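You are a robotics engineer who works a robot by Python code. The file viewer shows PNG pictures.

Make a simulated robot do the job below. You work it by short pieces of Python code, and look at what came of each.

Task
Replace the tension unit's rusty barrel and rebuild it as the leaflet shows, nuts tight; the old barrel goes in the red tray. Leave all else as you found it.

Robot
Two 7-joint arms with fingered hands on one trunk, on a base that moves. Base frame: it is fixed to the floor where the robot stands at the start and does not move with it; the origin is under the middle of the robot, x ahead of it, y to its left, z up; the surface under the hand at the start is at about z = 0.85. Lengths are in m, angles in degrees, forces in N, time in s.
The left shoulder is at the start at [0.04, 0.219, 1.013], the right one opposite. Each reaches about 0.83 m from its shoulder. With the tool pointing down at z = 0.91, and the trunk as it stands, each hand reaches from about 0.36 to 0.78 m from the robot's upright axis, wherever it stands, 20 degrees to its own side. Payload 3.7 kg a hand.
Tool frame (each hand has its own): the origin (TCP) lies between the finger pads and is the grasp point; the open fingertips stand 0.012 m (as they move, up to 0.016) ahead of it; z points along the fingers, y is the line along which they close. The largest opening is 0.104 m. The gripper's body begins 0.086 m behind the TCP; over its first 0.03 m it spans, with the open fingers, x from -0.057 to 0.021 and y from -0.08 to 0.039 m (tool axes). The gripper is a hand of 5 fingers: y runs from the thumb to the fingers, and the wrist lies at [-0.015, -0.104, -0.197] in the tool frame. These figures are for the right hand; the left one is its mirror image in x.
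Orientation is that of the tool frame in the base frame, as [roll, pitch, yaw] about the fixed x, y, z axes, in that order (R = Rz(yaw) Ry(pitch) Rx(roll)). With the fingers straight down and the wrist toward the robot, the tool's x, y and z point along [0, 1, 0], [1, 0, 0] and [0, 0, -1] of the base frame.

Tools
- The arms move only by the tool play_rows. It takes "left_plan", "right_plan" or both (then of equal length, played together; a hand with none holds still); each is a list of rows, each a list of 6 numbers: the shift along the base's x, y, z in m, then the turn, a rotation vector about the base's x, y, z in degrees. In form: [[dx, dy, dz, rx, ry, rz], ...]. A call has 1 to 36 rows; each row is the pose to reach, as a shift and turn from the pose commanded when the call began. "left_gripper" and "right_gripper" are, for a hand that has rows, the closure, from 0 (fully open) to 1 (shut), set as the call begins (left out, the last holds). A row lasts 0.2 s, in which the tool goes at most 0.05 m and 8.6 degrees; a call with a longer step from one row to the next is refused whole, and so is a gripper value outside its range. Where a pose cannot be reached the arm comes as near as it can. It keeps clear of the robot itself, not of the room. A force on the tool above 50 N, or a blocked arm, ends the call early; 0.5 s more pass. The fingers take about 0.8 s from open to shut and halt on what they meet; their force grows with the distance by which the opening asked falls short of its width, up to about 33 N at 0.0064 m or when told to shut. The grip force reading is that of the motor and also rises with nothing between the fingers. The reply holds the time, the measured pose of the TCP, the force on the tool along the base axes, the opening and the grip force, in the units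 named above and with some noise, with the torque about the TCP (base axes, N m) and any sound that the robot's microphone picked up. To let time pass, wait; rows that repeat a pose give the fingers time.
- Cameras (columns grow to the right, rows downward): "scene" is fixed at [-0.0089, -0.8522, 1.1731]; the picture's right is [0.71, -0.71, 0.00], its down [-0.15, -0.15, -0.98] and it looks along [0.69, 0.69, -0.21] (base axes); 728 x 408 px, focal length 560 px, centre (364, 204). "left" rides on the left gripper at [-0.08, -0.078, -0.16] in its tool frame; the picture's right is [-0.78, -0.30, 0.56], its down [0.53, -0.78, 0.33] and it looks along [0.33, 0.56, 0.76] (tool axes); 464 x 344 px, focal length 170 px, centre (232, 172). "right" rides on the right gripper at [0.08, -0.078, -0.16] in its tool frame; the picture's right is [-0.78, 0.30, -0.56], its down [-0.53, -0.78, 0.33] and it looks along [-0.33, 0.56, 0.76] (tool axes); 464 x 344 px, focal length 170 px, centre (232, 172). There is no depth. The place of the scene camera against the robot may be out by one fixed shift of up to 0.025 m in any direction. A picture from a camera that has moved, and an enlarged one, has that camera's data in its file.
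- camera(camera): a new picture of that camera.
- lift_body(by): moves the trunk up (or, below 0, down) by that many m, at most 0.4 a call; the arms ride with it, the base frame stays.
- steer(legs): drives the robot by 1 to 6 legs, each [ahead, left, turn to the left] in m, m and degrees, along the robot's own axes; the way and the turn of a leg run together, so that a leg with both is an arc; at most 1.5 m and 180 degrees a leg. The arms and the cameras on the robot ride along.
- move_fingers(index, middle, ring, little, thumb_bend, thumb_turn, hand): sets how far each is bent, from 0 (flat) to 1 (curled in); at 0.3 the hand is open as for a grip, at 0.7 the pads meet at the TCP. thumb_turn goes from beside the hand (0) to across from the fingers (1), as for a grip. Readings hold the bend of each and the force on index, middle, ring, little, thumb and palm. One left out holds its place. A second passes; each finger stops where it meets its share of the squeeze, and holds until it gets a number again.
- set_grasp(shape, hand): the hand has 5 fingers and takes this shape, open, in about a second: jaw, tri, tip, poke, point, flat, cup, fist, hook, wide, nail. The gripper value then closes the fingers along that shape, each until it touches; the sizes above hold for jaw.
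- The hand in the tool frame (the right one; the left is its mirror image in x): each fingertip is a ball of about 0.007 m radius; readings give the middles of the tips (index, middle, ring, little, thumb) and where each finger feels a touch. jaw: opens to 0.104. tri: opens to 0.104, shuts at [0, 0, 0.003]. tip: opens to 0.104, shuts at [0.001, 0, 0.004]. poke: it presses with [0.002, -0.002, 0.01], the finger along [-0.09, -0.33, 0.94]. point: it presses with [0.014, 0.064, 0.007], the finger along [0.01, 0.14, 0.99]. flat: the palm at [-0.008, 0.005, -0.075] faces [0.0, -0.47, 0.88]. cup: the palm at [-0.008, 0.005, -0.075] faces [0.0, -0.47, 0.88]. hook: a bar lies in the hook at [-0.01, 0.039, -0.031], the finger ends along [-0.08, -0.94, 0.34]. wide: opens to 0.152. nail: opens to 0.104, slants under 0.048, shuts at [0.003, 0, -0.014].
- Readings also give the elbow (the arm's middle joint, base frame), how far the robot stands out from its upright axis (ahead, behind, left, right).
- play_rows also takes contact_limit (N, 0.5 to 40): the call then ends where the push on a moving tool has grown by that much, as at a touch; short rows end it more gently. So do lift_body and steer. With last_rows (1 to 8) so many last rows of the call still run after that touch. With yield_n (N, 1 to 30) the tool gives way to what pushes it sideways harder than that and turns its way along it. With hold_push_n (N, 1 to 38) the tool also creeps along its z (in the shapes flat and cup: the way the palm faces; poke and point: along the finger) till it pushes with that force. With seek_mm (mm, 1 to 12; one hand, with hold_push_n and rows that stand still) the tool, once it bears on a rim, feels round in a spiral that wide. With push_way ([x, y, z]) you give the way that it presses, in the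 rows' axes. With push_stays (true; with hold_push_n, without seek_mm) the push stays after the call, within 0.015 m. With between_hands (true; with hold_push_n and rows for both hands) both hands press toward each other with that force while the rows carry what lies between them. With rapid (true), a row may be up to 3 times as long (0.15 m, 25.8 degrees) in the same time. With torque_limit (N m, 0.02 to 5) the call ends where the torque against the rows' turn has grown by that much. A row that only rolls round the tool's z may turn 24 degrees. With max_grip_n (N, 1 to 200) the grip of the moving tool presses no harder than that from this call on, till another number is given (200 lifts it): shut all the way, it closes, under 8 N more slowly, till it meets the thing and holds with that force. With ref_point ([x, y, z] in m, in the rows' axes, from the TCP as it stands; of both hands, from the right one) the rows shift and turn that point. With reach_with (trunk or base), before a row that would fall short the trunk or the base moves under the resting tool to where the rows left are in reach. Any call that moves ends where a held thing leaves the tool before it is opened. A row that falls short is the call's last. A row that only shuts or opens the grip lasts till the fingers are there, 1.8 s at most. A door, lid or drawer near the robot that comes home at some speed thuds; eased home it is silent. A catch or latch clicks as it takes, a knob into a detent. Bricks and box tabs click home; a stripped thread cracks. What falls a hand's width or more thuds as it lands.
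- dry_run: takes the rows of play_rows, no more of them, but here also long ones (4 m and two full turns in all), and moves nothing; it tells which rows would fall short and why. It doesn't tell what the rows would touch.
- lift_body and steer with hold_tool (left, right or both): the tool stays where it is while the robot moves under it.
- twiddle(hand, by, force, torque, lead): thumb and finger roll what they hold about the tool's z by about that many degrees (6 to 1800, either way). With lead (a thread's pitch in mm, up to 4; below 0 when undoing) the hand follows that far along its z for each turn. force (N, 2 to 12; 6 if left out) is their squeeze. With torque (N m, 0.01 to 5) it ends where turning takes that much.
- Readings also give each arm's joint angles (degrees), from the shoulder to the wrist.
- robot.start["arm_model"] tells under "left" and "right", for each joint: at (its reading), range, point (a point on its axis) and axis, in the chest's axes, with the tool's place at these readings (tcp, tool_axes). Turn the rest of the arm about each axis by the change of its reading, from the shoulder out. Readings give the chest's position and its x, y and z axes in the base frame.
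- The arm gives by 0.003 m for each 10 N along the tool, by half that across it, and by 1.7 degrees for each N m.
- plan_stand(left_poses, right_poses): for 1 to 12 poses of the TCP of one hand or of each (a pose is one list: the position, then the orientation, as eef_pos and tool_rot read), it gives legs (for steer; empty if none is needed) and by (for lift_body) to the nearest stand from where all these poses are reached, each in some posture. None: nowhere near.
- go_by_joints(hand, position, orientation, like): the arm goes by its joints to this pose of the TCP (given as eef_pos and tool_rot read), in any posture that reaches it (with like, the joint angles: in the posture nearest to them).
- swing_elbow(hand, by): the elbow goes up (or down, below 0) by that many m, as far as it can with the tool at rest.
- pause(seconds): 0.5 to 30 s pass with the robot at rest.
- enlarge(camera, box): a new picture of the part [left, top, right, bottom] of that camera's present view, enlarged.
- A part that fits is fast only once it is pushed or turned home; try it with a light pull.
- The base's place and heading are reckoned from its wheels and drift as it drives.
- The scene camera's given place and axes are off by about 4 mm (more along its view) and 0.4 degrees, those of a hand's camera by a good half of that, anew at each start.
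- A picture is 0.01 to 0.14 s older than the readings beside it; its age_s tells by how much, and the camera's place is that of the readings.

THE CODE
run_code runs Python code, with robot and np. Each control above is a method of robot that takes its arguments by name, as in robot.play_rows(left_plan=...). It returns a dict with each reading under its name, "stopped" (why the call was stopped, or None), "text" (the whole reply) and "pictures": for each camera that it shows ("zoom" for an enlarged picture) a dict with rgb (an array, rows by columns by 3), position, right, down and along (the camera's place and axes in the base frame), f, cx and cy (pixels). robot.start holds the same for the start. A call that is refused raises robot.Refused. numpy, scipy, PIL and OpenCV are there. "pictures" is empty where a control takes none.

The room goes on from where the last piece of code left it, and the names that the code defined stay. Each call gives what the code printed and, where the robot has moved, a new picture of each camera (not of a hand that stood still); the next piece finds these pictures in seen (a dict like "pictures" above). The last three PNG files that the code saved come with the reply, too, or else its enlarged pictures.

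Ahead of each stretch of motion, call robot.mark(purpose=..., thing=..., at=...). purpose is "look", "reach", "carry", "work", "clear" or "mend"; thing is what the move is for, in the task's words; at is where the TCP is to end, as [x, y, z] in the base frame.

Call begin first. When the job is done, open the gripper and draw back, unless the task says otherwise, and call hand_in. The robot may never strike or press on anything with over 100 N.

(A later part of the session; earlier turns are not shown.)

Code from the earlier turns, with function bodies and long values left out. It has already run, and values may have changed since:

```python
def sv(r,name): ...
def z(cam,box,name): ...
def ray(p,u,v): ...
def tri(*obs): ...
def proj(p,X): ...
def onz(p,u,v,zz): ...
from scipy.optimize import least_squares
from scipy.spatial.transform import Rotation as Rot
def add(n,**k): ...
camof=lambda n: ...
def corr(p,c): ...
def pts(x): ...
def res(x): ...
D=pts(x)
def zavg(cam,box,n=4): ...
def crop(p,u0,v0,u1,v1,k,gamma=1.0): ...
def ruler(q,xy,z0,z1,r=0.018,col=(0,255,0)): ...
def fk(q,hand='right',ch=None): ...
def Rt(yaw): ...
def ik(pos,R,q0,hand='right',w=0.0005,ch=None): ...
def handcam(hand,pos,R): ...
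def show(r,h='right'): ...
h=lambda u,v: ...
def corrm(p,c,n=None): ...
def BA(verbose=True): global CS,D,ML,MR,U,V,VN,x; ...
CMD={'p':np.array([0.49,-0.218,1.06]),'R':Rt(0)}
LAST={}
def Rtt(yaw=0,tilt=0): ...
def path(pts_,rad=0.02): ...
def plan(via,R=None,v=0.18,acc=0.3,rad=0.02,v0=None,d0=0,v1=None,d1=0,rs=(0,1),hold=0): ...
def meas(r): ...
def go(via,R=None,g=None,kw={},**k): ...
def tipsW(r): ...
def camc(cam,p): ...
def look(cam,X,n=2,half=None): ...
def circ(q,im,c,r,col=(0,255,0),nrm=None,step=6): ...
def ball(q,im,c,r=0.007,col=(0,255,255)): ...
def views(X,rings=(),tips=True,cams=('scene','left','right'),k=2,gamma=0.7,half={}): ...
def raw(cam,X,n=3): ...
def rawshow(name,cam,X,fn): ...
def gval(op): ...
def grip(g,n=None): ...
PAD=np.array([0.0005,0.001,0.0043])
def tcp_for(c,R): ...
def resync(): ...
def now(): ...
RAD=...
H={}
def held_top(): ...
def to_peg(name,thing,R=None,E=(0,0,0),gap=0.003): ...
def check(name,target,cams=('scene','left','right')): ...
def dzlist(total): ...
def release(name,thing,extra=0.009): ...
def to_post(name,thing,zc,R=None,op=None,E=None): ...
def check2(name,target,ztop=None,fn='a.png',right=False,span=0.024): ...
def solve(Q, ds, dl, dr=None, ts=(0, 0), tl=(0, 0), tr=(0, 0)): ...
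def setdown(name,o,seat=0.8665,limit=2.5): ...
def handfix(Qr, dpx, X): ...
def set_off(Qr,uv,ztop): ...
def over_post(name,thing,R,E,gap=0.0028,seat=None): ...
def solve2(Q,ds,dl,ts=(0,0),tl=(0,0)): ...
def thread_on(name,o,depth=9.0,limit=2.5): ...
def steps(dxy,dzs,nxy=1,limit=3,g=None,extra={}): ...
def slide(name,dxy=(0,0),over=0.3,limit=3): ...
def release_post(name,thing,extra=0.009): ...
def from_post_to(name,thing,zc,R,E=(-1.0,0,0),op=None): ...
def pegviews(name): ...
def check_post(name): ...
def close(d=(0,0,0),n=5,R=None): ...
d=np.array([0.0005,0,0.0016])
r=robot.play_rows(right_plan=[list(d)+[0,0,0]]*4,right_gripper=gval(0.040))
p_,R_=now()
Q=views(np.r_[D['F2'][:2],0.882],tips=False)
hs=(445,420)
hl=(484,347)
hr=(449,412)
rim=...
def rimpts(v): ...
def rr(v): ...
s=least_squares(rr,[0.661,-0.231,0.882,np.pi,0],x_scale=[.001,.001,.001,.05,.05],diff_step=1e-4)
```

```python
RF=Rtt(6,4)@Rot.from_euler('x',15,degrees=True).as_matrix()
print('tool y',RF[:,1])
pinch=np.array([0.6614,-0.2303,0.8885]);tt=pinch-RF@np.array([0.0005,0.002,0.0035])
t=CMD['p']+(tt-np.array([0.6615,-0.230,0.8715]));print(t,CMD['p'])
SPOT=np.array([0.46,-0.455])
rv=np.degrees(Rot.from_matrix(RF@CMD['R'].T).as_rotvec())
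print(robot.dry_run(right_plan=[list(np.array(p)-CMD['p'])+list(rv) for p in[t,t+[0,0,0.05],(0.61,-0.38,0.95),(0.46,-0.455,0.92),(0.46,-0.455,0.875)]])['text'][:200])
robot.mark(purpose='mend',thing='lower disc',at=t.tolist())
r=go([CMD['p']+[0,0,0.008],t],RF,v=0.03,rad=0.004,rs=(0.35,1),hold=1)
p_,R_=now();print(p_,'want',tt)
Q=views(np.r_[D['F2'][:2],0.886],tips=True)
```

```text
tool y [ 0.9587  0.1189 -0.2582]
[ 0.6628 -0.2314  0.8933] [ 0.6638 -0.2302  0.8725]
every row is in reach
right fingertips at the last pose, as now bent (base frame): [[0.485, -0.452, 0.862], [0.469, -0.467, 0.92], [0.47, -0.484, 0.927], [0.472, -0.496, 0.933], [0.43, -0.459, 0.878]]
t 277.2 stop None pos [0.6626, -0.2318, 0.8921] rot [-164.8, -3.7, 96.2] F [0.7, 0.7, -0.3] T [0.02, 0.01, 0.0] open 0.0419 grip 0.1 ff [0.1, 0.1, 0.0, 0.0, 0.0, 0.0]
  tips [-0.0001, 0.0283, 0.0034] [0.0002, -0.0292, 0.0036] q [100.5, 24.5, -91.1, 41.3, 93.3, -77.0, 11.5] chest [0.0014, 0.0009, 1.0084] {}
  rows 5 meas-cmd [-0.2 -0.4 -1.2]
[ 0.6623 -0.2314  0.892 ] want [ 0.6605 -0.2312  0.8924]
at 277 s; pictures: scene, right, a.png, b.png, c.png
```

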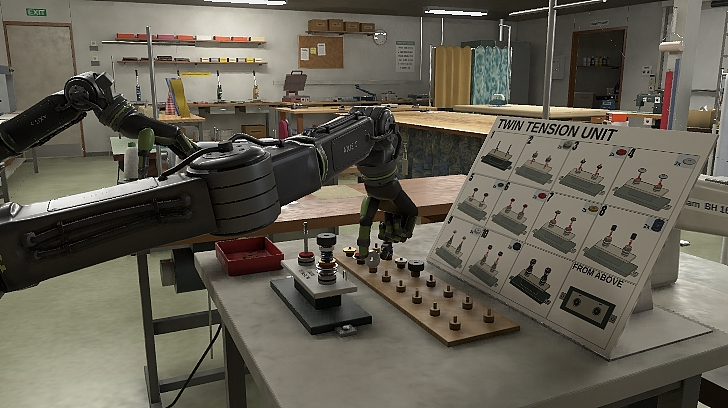

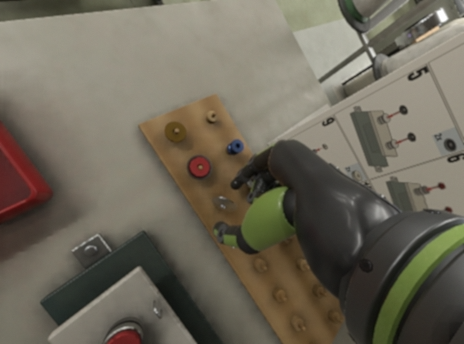

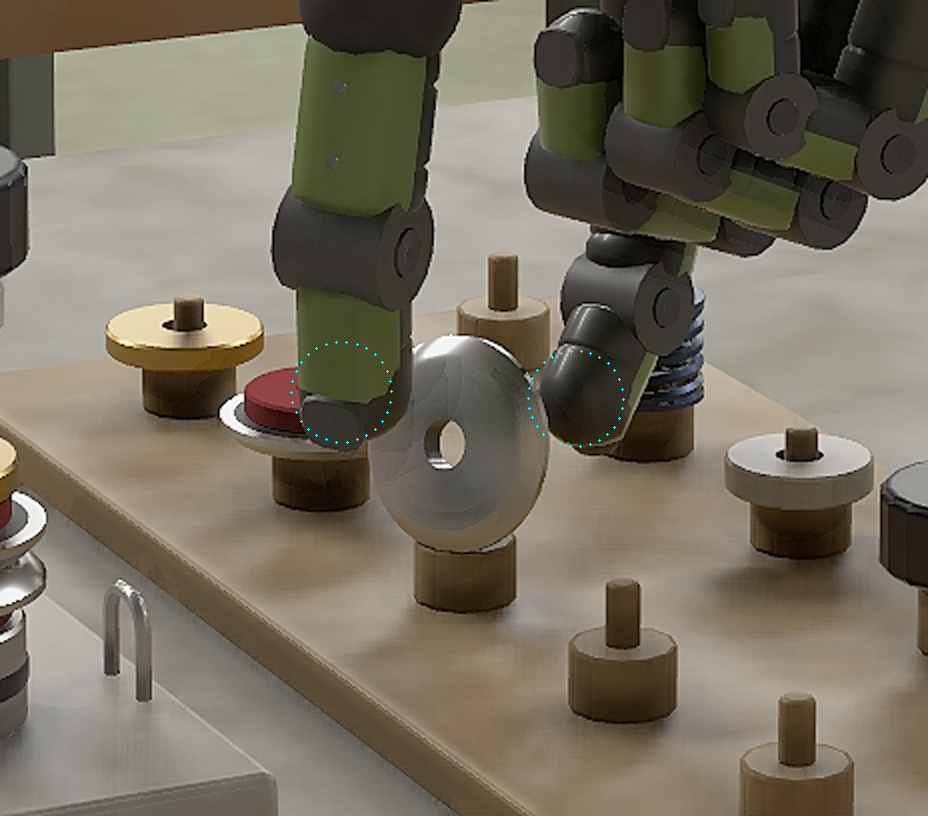

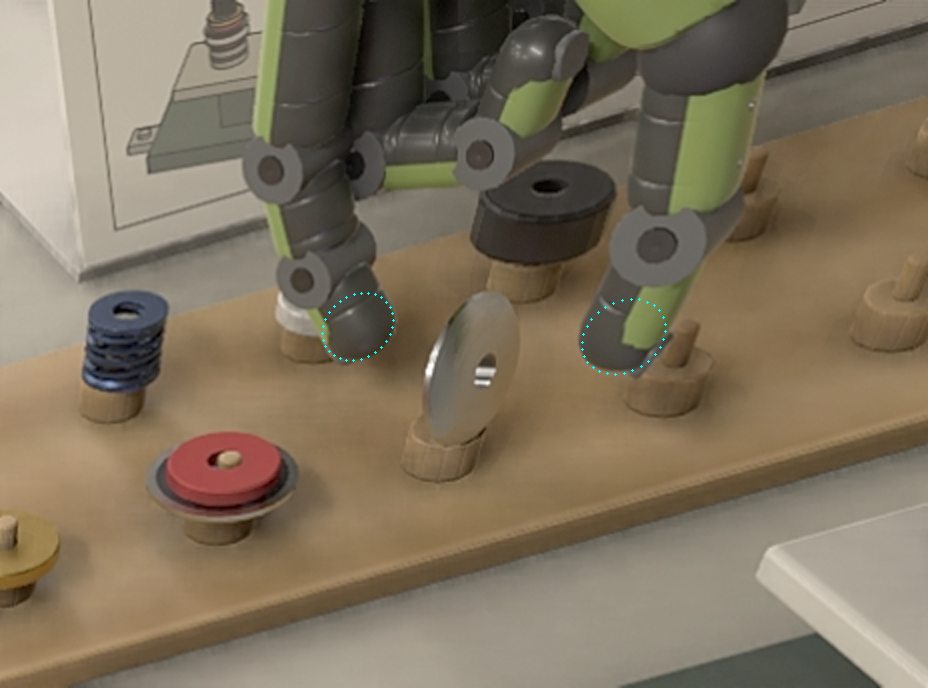

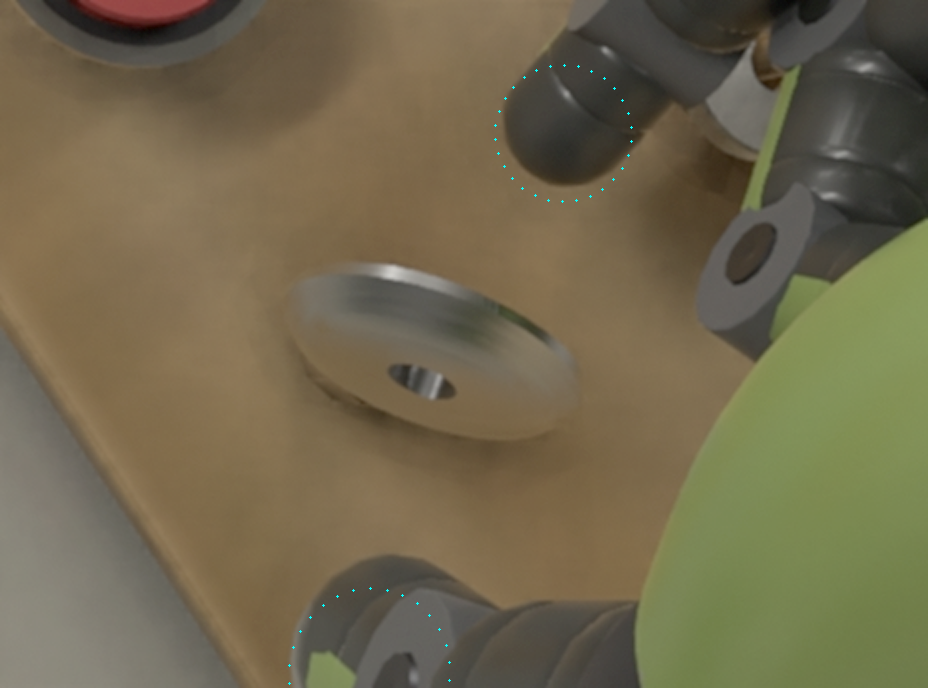

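```python
r=close((-1.2,0.4,0),n=4)
r=robot.pause(seconds=0.6);LAST['r']=r;show(r)
Q=views(np.r_[D['F2'][:2],0.886],tips=False)
```

```text
t 278.5 stop None pos [0.6603, -0.2311, 0.8917] rot [-164.8, -3.7, 96.2] F [-0.1, 0.0, -1.0] T [0.0, 0.05, -0.03] open 0.0111 grip 0.1 ff [0.0, 0.1, 0.0, 0.1, 0.0, 0.0]
  tips [0.0015, 0.0109, 0.0035] [-0.0003, -0.016, 0.0021] q [100.5, 25.1, -91.1, 42.5, 93.1, -76.9, 12.3] chest [0.0013, 0.0008, 1.0084] {}
  mean force [0.0, 0.2, -0.37]
t 279.2 stop None pos [0.6603, -0.231, 0.8917] rot [-164.8, -3.7, 96.2] F [0.0, 0.7, 0.3] T [0.03, 0.0, 0.05] open 0.0 grip 4.5 ff [1.9, 0.0, 0.0, 0.0, 2.0, 0.1]
  tips [0.0017, 0.0049, 0.0044] [-0.0008, -0.0113, 0.0032] q [100.5, 25.1, -91.1, 42.5, 93.1, -76.9, 12.3] chest [0.0013, 0.0008, 1.0084] {'right_touch': [[0.0016, 0.0007, 0.0041], None, None, None, [0.0005, -0.0038, 0.0035]]}
at 279 s; pictures: scene, right, a.png, b.png, c.png
```

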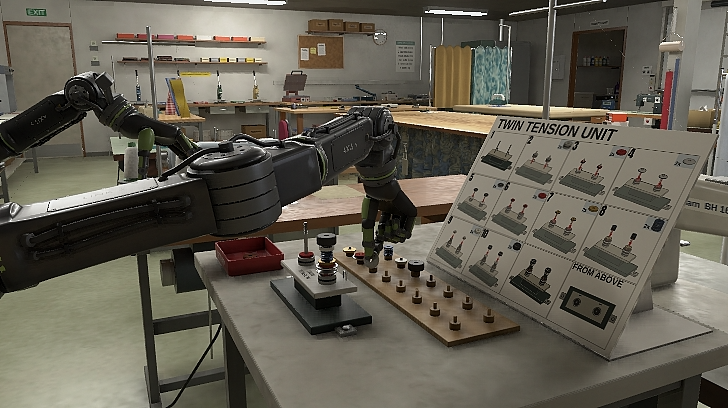

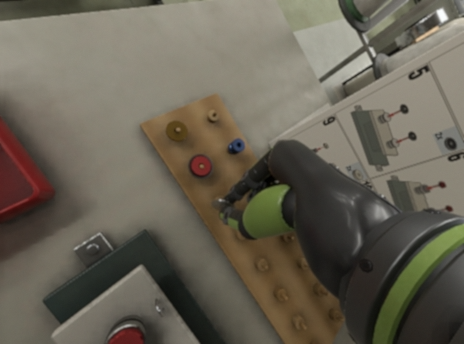

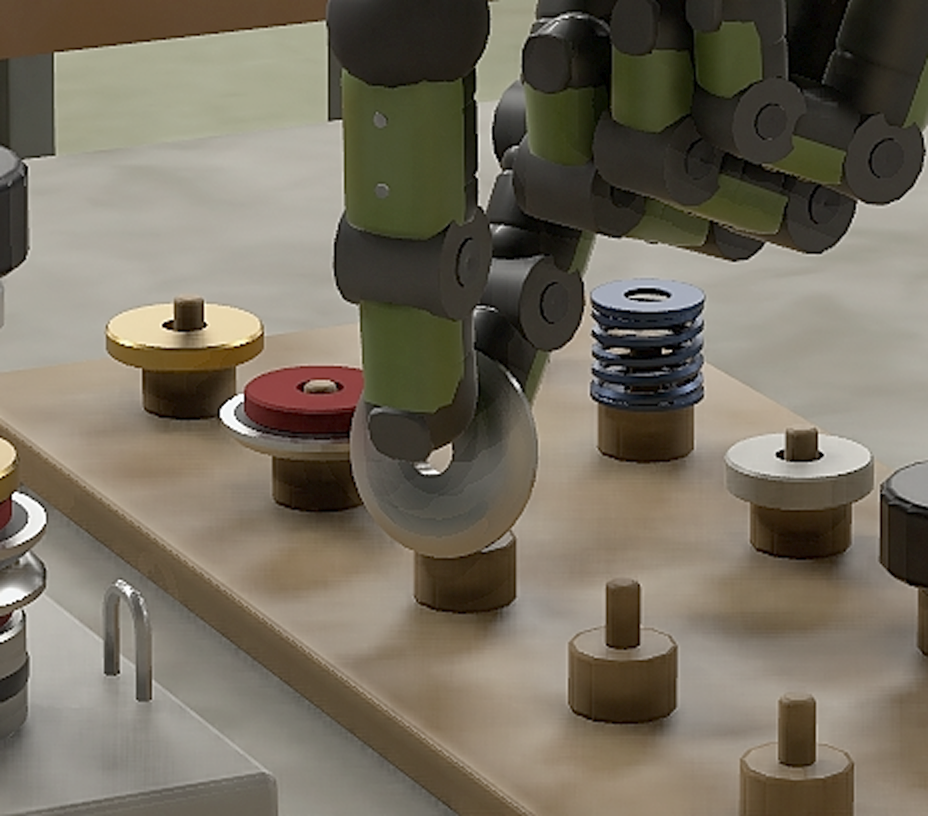

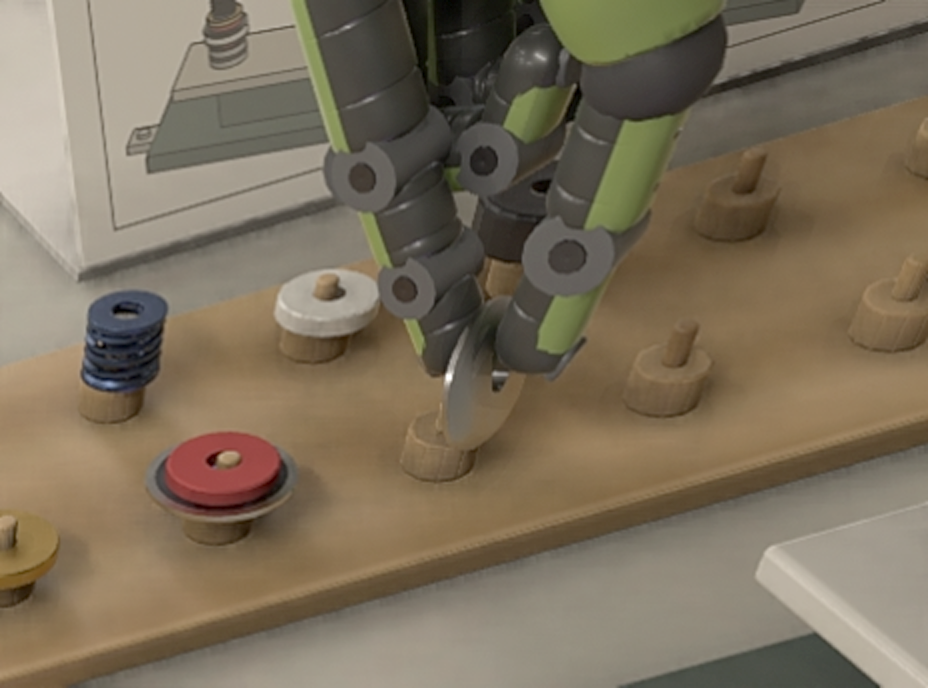

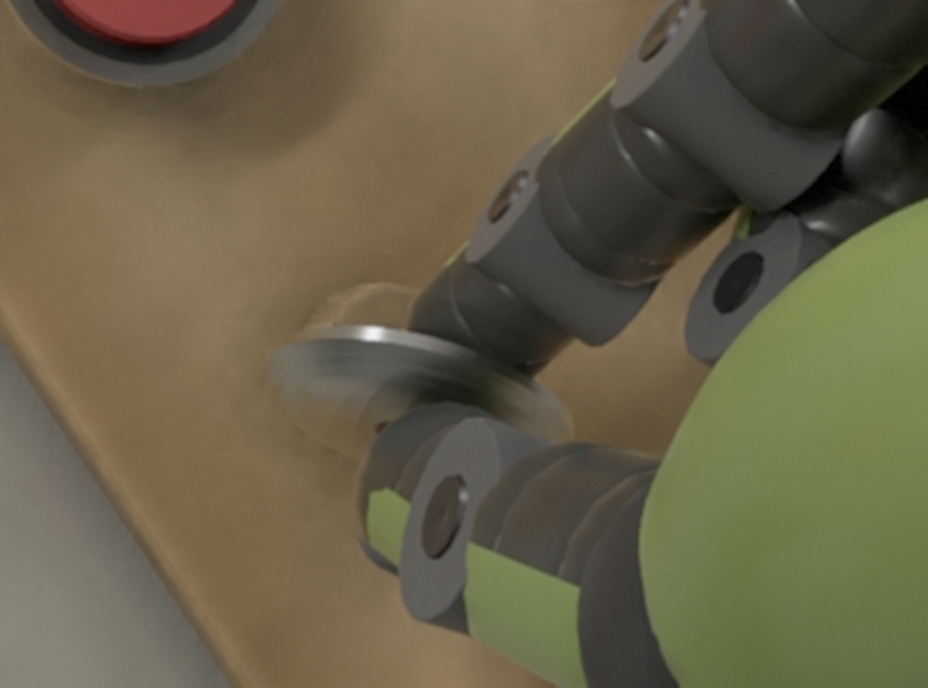

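```python
RS=Rtt(6,4)@Rot.from_euler('x',22,degrees=True).as_matrix()
t=np.r_[SPOT,0.881]
robot.mark(purpose='mend',thing='lower disc',at=[0.46,-0.455,0.876])
r=go([CMD['p']+[-0.001,0,0.045],(0.615,-0.385,0.945),np.r_[SPOT,0.93],t],RS,v=0.15,rad=[0.03,0.08,0.035],rs=(0.4,0.9),v0=0.04,d0=0.012,v1=0.04,d1=0.006,hold=1,kw={'max_grip_n':7})
p_,R_=now();print(p_)
Q=views(np.r_[SPOT,0.866],tips=False)
```

```text
t 283.1 stop None pos [0.459, -0.456, 0.8801] rot [-157.9, -4.0, 96.0] F [-0.1, -0.2, -0.4] T [0.0, 0.01, 0.0] open 0.0 grip 7.2 ff [6.6, 0.1, 0.0, 0.1, 6.5, 0.0]
  tips [0.0019, 0.0039, 0.004] [-0.0006, -0.0098, 0.0035] q [105.7, 72.0, -93.1, 81.2, 95.9, -87.1, 4.0] chest [0.0015, -0.0008, 1.0077] {'right_touch': [[0.0005, -0.0005, 0.0037], None, None, None, [0.0007, -0.0044, 0.0035]]}
  rows 18 meas-cmd [-1.  -1.  -0.9]
[ 0.4579 -0.4564  0.881 ]
at 283 s; pictures: scene, right, a.png, b.png, c.png
```

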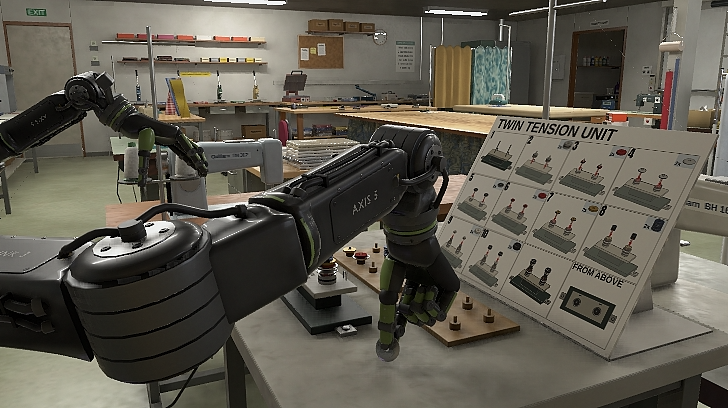

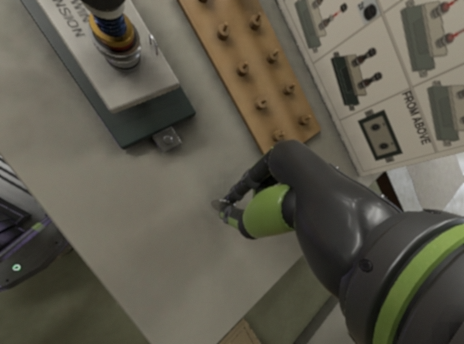

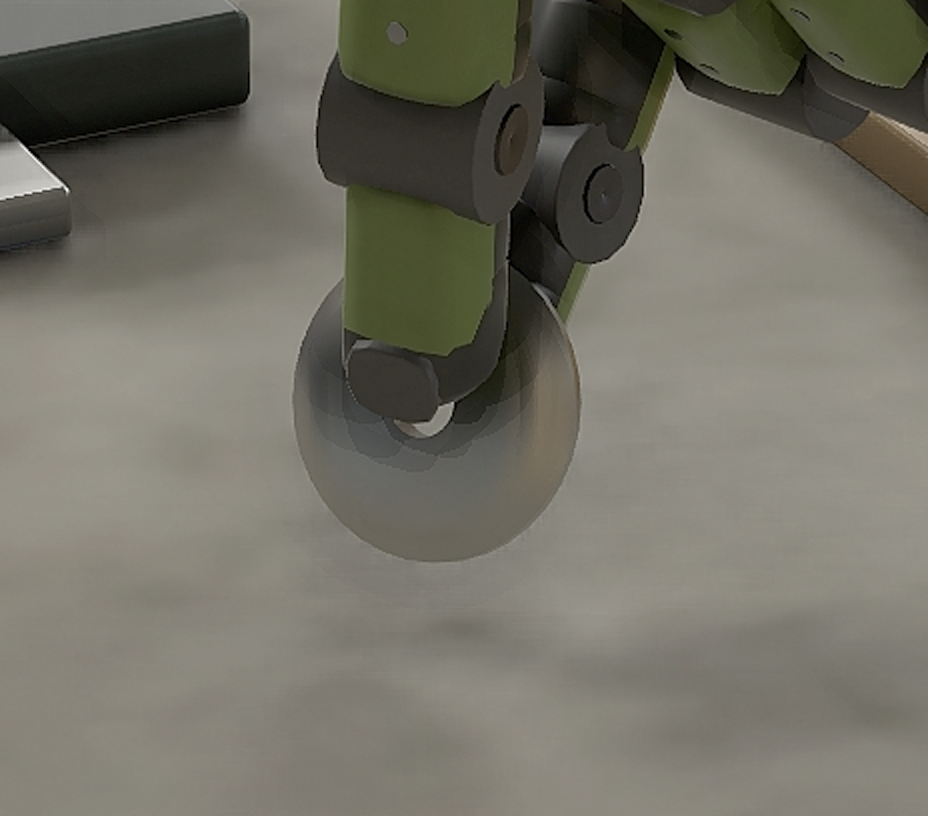

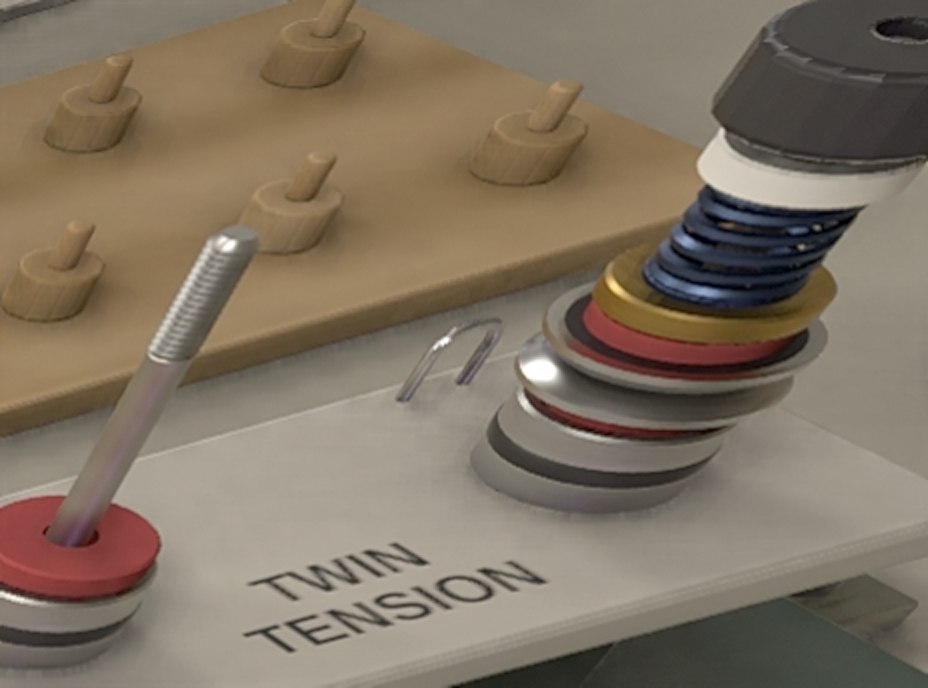

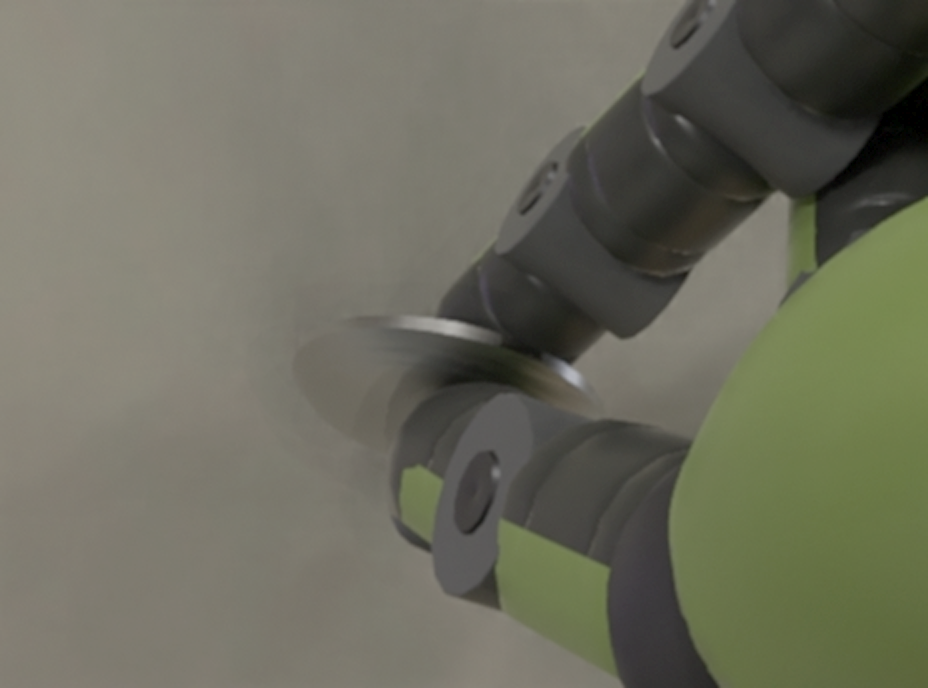

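```python
r=steps((0,0),[1.5,1.2,1.0,0.8,0.8,0.8,0.8,0.8,0.8],limit=1.5)
Q=views(np.r_[SPOT,0.862],tips=False,cams=('scene',))
```

```text
t 285.4 stop stopped in row 9 (right hand): the force on the tool changed by as much as was asked; the commanded pose now lies on the row's line, as far along as the tool got pos [0.459, -0.4568, 0.8729] rot [-157.9, -4.0, 96.0] F [0.4, -0.9, 0.6] T [0.01, 0.02, -0.03] open 0.0 grip 7.0 ff [6.9, 0.1, 0.0, 0.1, 6.8, 0.1]
  tips [0.0019, 0.0039, 0.004] [0.0016, -0.01, 0.0022] q [104.7, 72.2, -93.3, 81.4, 95.8, -86.1, 4.1] chest [0.0015, -0.0008, 1.0077] {'right_touch': [[0.0018, 0.0001, 0.0036], None, None, None, [0.0019, -0.0031, 0.0033]]}
  moved [ 0.  -0.8 -7.2] asked [ 0.   0.  -8.5] None
at 285 s; pictures: scene, right, a.png
```

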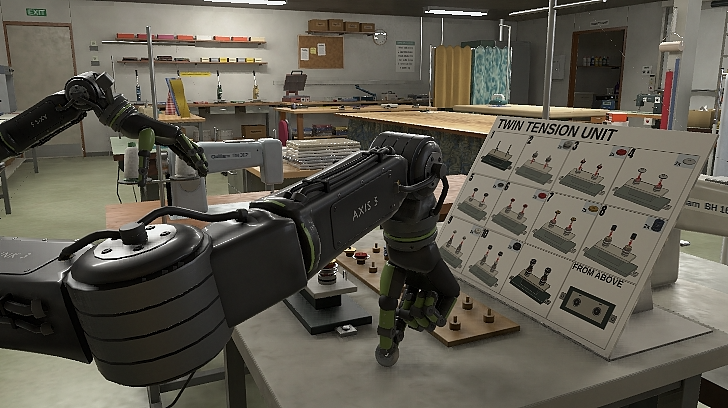

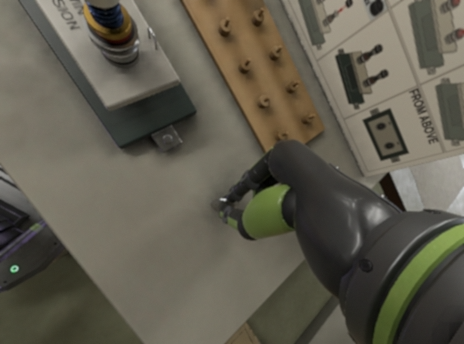

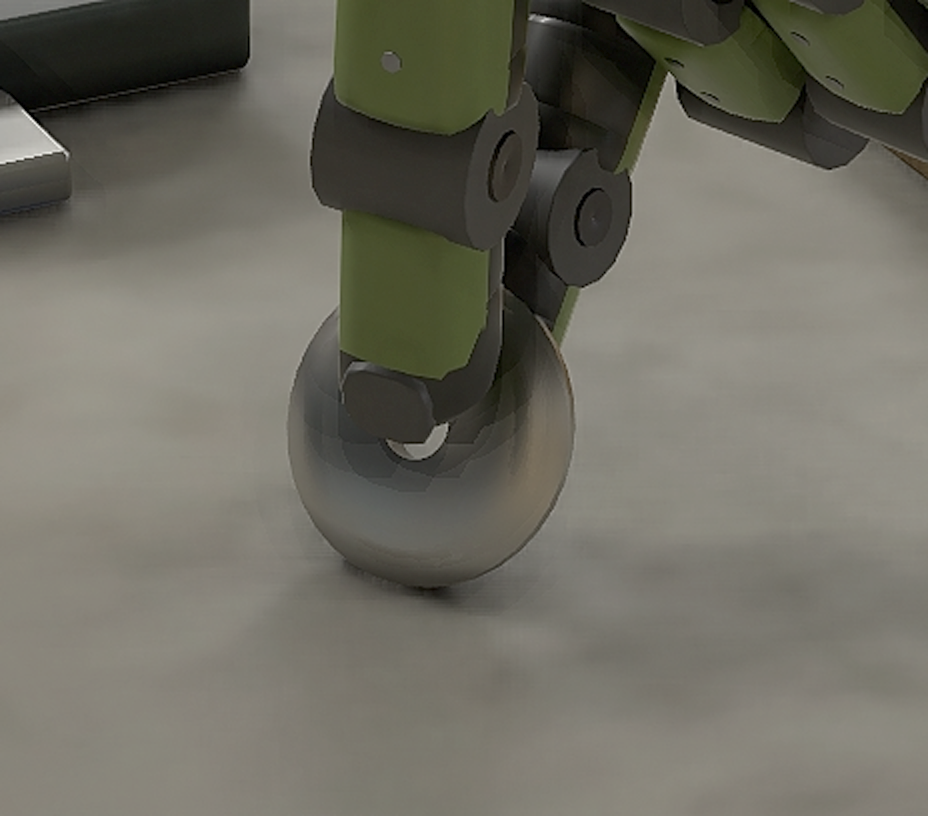

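```python
import inspect
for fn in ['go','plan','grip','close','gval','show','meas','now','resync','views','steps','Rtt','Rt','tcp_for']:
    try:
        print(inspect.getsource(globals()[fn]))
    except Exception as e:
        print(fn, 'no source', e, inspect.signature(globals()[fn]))
print(CMD, H, PAD)
print(LAST['r']['text'])
```

```text
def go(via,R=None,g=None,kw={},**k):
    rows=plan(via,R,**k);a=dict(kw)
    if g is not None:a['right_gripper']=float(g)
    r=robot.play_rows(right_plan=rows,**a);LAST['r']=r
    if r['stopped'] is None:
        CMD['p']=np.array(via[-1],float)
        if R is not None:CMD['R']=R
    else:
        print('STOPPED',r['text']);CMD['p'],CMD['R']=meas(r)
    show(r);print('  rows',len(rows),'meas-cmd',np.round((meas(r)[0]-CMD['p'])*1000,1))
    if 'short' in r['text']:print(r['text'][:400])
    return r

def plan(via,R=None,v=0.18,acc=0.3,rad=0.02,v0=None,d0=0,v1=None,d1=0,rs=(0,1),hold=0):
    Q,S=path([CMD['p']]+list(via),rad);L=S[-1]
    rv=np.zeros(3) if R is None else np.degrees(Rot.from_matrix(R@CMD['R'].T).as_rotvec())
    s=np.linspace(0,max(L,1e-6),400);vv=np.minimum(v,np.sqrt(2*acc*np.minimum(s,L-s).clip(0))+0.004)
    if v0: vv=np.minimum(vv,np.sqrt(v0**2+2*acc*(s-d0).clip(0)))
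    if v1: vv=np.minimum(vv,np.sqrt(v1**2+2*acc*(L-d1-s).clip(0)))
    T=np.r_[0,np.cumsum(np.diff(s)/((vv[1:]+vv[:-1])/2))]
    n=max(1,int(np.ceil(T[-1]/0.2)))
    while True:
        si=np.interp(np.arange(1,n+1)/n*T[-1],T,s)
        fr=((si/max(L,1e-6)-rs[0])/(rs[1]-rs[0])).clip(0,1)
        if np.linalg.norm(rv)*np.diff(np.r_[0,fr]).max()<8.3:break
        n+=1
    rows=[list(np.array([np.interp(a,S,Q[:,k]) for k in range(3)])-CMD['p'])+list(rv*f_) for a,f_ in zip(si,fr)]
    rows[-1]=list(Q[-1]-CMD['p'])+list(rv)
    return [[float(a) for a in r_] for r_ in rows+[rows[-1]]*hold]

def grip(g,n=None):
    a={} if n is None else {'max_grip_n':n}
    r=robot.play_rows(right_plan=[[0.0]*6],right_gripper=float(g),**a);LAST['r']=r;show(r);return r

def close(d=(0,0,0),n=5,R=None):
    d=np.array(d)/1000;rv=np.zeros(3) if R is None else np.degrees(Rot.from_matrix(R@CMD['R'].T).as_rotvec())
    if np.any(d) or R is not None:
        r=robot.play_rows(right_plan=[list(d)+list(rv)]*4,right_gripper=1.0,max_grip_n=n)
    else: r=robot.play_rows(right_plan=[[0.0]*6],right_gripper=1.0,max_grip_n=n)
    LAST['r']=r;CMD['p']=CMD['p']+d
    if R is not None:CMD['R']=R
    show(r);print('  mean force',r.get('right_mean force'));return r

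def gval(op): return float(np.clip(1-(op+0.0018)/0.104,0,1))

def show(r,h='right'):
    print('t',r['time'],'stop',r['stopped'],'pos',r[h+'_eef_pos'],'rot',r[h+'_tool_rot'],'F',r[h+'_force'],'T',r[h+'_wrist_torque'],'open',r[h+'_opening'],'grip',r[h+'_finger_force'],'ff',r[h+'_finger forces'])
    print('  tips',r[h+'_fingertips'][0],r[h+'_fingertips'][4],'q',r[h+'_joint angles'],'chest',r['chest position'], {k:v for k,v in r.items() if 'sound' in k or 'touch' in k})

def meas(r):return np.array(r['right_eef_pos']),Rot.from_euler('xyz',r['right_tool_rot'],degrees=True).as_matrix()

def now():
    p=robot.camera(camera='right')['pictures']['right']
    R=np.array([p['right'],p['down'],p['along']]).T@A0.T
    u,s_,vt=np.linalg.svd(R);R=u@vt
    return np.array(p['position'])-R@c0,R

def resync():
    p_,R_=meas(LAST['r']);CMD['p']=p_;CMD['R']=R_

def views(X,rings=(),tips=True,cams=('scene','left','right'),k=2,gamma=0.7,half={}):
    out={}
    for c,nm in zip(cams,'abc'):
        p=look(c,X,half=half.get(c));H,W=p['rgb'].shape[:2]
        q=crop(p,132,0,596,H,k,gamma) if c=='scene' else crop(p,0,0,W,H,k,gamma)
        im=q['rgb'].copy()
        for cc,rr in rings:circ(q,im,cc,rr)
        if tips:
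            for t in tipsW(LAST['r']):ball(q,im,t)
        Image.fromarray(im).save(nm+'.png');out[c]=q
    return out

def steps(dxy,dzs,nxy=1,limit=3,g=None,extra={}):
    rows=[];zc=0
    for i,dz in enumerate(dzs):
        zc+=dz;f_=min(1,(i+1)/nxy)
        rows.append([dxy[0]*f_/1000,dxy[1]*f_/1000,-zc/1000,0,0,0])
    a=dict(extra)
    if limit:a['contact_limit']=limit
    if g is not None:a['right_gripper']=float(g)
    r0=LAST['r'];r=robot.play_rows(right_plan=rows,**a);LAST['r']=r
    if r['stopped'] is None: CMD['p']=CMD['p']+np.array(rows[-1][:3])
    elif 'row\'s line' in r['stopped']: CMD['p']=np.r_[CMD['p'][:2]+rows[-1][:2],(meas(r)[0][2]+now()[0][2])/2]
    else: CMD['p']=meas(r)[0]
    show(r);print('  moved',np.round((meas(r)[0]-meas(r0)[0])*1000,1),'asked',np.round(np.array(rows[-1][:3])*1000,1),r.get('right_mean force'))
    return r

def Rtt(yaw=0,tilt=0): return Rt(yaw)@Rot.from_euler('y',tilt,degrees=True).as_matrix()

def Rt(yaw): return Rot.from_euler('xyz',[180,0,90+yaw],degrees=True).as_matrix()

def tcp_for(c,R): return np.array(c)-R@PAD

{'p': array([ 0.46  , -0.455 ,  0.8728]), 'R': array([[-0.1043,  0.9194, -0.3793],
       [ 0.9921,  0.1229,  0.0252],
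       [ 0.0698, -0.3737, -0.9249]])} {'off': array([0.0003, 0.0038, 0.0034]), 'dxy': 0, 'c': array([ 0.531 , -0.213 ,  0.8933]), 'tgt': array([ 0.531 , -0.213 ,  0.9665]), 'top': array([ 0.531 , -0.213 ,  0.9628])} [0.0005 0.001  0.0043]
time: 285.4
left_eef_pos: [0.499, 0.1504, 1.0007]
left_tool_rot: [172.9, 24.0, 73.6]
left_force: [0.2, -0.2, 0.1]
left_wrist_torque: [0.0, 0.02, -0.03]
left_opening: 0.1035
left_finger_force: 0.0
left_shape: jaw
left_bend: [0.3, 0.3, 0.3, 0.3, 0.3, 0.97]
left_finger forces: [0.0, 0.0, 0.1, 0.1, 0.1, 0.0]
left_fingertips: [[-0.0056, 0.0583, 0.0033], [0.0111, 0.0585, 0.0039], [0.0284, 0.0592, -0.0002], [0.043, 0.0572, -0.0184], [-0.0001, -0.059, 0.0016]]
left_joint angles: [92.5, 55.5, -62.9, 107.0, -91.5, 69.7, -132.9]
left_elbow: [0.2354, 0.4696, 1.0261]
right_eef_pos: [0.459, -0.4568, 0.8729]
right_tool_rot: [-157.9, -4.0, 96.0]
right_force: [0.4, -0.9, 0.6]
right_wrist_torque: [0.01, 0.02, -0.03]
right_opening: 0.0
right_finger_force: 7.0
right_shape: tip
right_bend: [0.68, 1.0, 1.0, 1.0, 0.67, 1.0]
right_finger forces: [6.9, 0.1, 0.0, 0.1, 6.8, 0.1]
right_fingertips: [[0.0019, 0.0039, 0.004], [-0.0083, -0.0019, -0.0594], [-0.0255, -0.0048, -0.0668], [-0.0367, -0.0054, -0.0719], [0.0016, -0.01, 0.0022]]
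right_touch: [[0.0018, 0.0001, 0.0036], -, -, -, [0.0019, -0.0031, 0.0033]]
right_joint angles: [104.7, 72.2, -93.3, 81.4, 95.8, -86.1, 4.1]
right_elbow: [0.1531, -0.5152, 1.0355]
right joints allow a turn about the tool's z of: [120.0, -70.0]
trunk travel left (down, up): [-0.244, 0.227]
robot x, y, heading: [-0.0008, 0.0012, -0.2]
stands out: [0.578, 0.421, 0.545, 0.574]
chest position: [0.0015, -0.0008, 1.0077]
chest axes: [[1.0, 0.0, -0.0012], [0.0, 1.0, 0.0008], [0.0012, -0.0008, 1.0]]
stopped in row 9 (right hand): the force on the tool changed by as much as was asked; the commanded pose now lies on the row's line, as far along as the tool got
at 285 s; pictures: none, as the robot has not moved
```

```python
X=np.array([0.46,-0.455,0.862])
o=views(X,tips=False,cams=('scene','right'),half={'scene':0.06,'right':0.06})
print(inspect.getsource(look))
```

```text
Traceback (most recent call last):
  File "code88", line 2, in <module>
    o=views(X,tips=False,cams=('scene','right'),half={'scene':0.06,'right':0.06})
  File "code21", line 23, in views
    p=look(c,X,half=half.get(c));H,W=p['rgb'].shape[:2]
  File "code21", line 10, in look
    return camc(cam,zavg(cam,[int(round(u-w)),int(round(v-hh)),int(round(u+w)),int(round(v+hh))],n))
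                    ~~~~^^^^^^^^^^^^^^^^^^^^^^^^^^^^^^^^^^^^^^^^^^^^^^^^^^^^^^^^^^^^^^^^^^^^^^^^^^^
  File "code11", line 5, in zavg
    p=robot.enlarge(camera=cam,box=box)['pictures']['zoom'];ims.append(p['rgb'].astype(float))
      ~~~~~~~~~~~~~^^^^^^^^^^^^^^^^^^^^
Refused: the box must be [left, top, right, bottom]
at 285 s; pictures: none, as the robot has not moved
```

```python
o=views(X,tips=False,cams=('scene','right'))
```

```text
at 285 s; pictures: a.png, b.png
```

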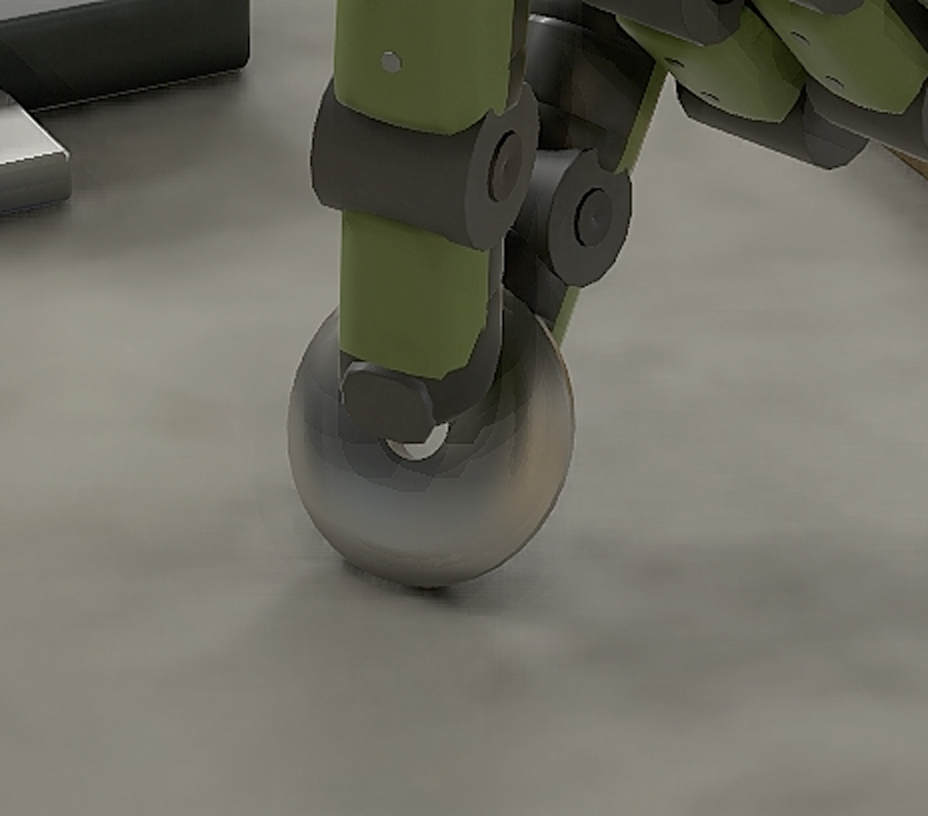

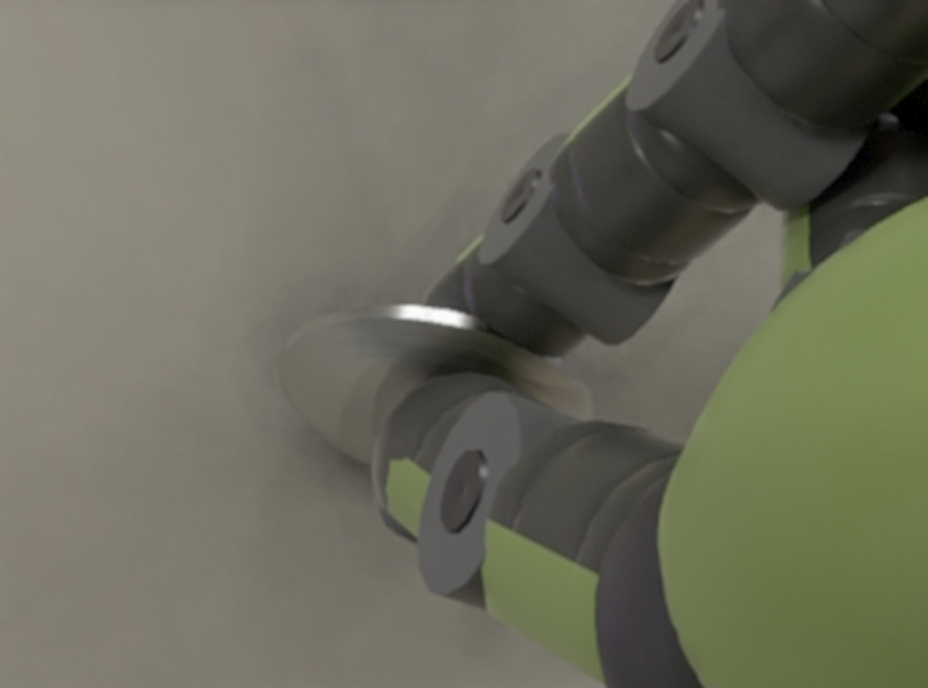

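```python
p0=CMD['p'].copy()
t=np.array([0.466,-0.456,0.90])
robot.mark(purpose='mend',thing='lower disc',at=t.tolist())
R0=Rt(0)
via=[p0+[0.024,0,0],np.r_[p0[0]+0.024,p0[1],0.89],t]
rows=plan(via,R0,v=0.06,rad=[0.006,0.008],v0=0.022,d0=0.018,rs=(0.45,1.0),hold=1)
rows=[[0.0]*6]+rows
print(len(rows));print(np.round(rows,4))
r=robot.play_rows(right_plan=rows,right_gripper=gval(0.012));LAST['r']=r;show(r)
if r['stopped'] is None: CMD['p']=t;CMD['R']=R0
else: resync()
print(r['text'][-300:])
X=np.array([0.464,-0.456,0.853])
Q=views(X,tips=False,cams=('scene','right'))
```

```text
11
[[  0.       0.       0.       0.       0.       0.    ]
 [  0.0036   0.       0.      -0.      -0.      -0.    ]
 [  0.0075   0.       0.      -0.      -0.      -0.    ]
 [  0.0115   0.       0.      -0.      -0.      -0.    ]
 [  0.0154   0.       0.      -0.      -0.      -0.    ]
 [  0.0198   0.       0.0002  -0.      -0.      -0.    ]
 [  0.024    0.       0.0081  -0.3269  -2.5935  -0.7825]
 [  0.0208  -0.0002   0.0181  -1.264  -10.0276  -3.0253]
 [  0.0119  -0.0007   0.0239  -2.2012 -17.4616  -5.2681]
 [  0.006   -0.001    0.0272  -2.796  -22.1803  -6.6917]
 [  0.006   -0.001    0.0272  -2.796  -22.1803  -6.6917]]
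t 288.6 stop None pos [0.4644, -0.4578, 0.9004] rot [-179.9, 0.0, 90.1] F [0.5, 0.5, 1.2] T [0.0, -0.04, -0.01] open 0.0148 grip 0.1 ff [0.1, 0.0, 0.0, 0.0, 0.0, 0.0]
  tips [0.0008, 0.0135, 0.0047] [0.0, -0.015, 0.0027] q [105.1, 85.3, -89.0, 101.4, 83.9, -70.1, 17.1] chest [0.0013, -0.0008, 1.0077] {}
turn about the tool's z of: [160.0, -110.0]
trunk travel left (down, up): [-0.244, 0.227]
robot x, y, heading: [-0.0008, 0.0012, -0.2]
stands out: [0.577, 0.421, 0.545, 0.593]
chest position: [0.0013, -0.0008, 1.0077]
chest axes: [[1.0, 0.0001, -0.001], [-0.0001, 1.0, 0.0008], [0.001, -0.0008, 1.0]]
at 289 s; pictures: scene, right, a.png, b.png
```

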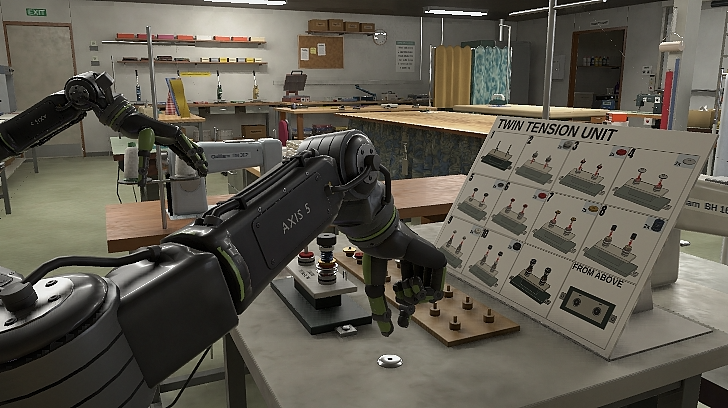

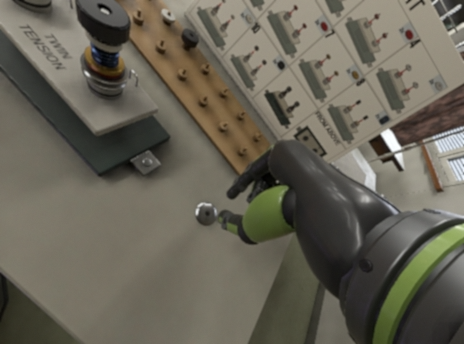

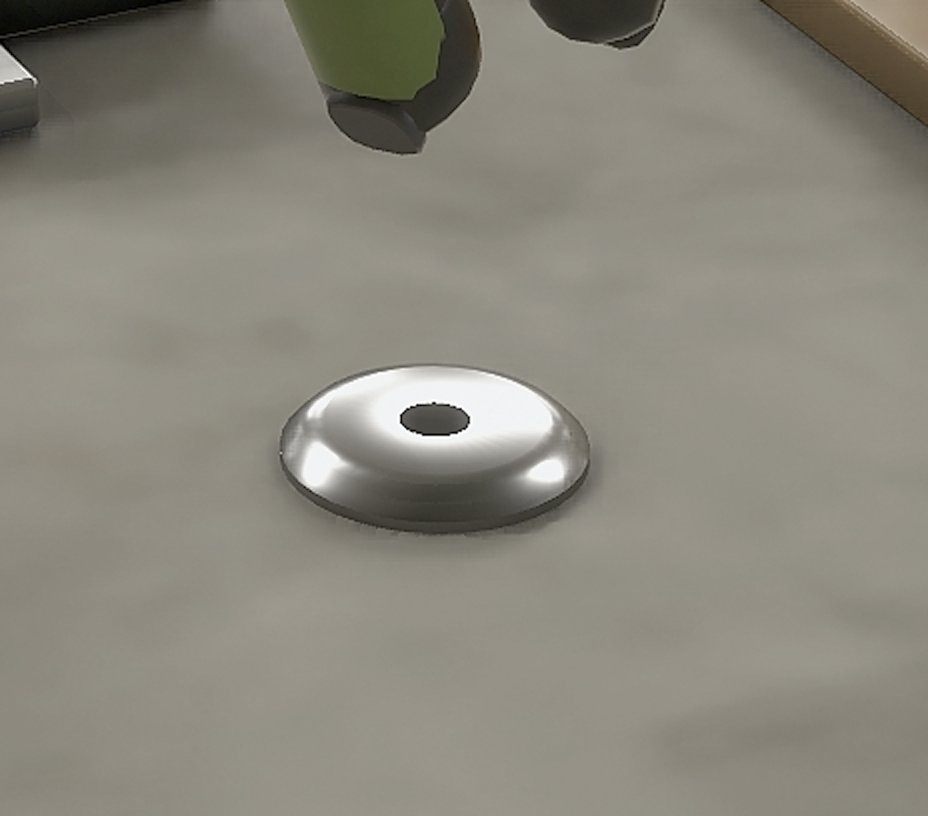

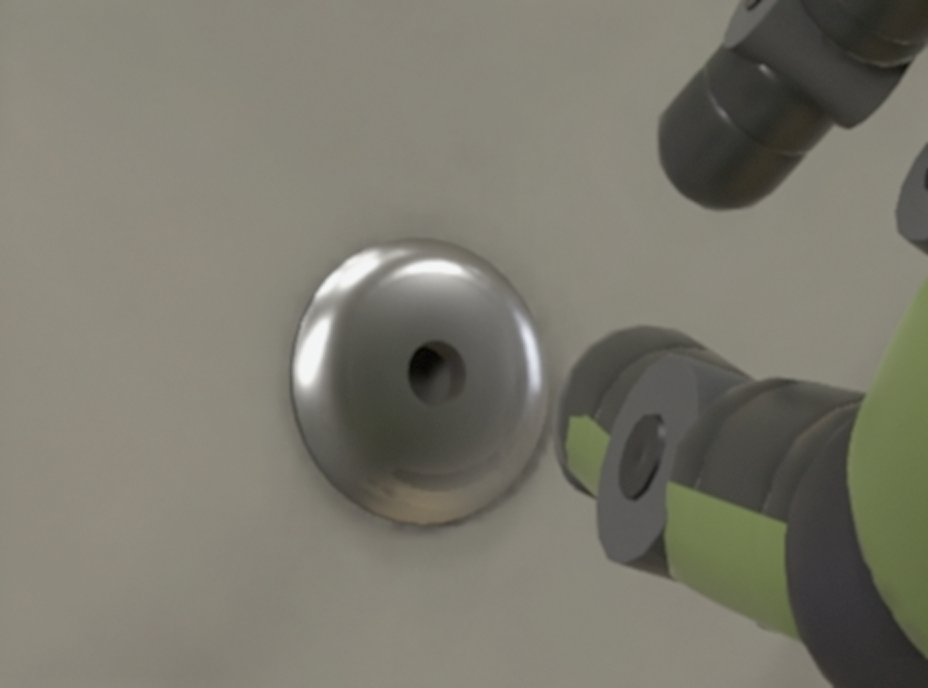

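```python
print(tri((Q['scene'],435,419),(Q['right'],437,373)))
print(onz(Q['scene'],435,419,0.8535),onz(Q['right'],437,373,0.8535),RAD['disc1'])
robot.mark(purpose='mend',thing='lower disc',at=[0.464,-0.456,0.855])
r=robot.set_grasp(shape='nail',hand='right');LAST['r']=r;show(r)
print(r['right_fingertips'],r['right_bend'])
```

```text
(array([ 0.46  , -0.4546,  0.8528]), [0.0005650973425114724, 0.0005650973425115293])
[ 0.4598 -0.4555  0.8535] [ 0.4592 -0.454   0.8535] 0.0155
t 289.5 stop None pos [0.4642, -0.4578, 0.9003] rot [-179.8, 0.0, 90.1] F [-0.2, 0.3, -0.9] T [-0.01, 0.01, 0.04] open 0.0986 grip 0.0 ff [0.0, 0.0, 0.0, 0.0, 0.0, 0.1]
  tips [0.0, 0.0579, 0.0028] [0.0001, -0.0588, 0.0017] q [105.1, 85.2, -89.0, 101.3, 84.0, -70.2, 17.0] chest [0.0011, -0.0008, 1.0077] {}
[[0.0, 0.0579, 0.0028], [-0.0092, -0.0031, -0.0473], [-0.0248, -0.0065, -0.0563], [-0.0355, -0.0075, -0.0617], [0.0001, -0.0588, 0.0017]] [0.3, 0.93, 0.95, 0.96, 0.33, 0.98]
at 290 s; pictures: scene, right
```

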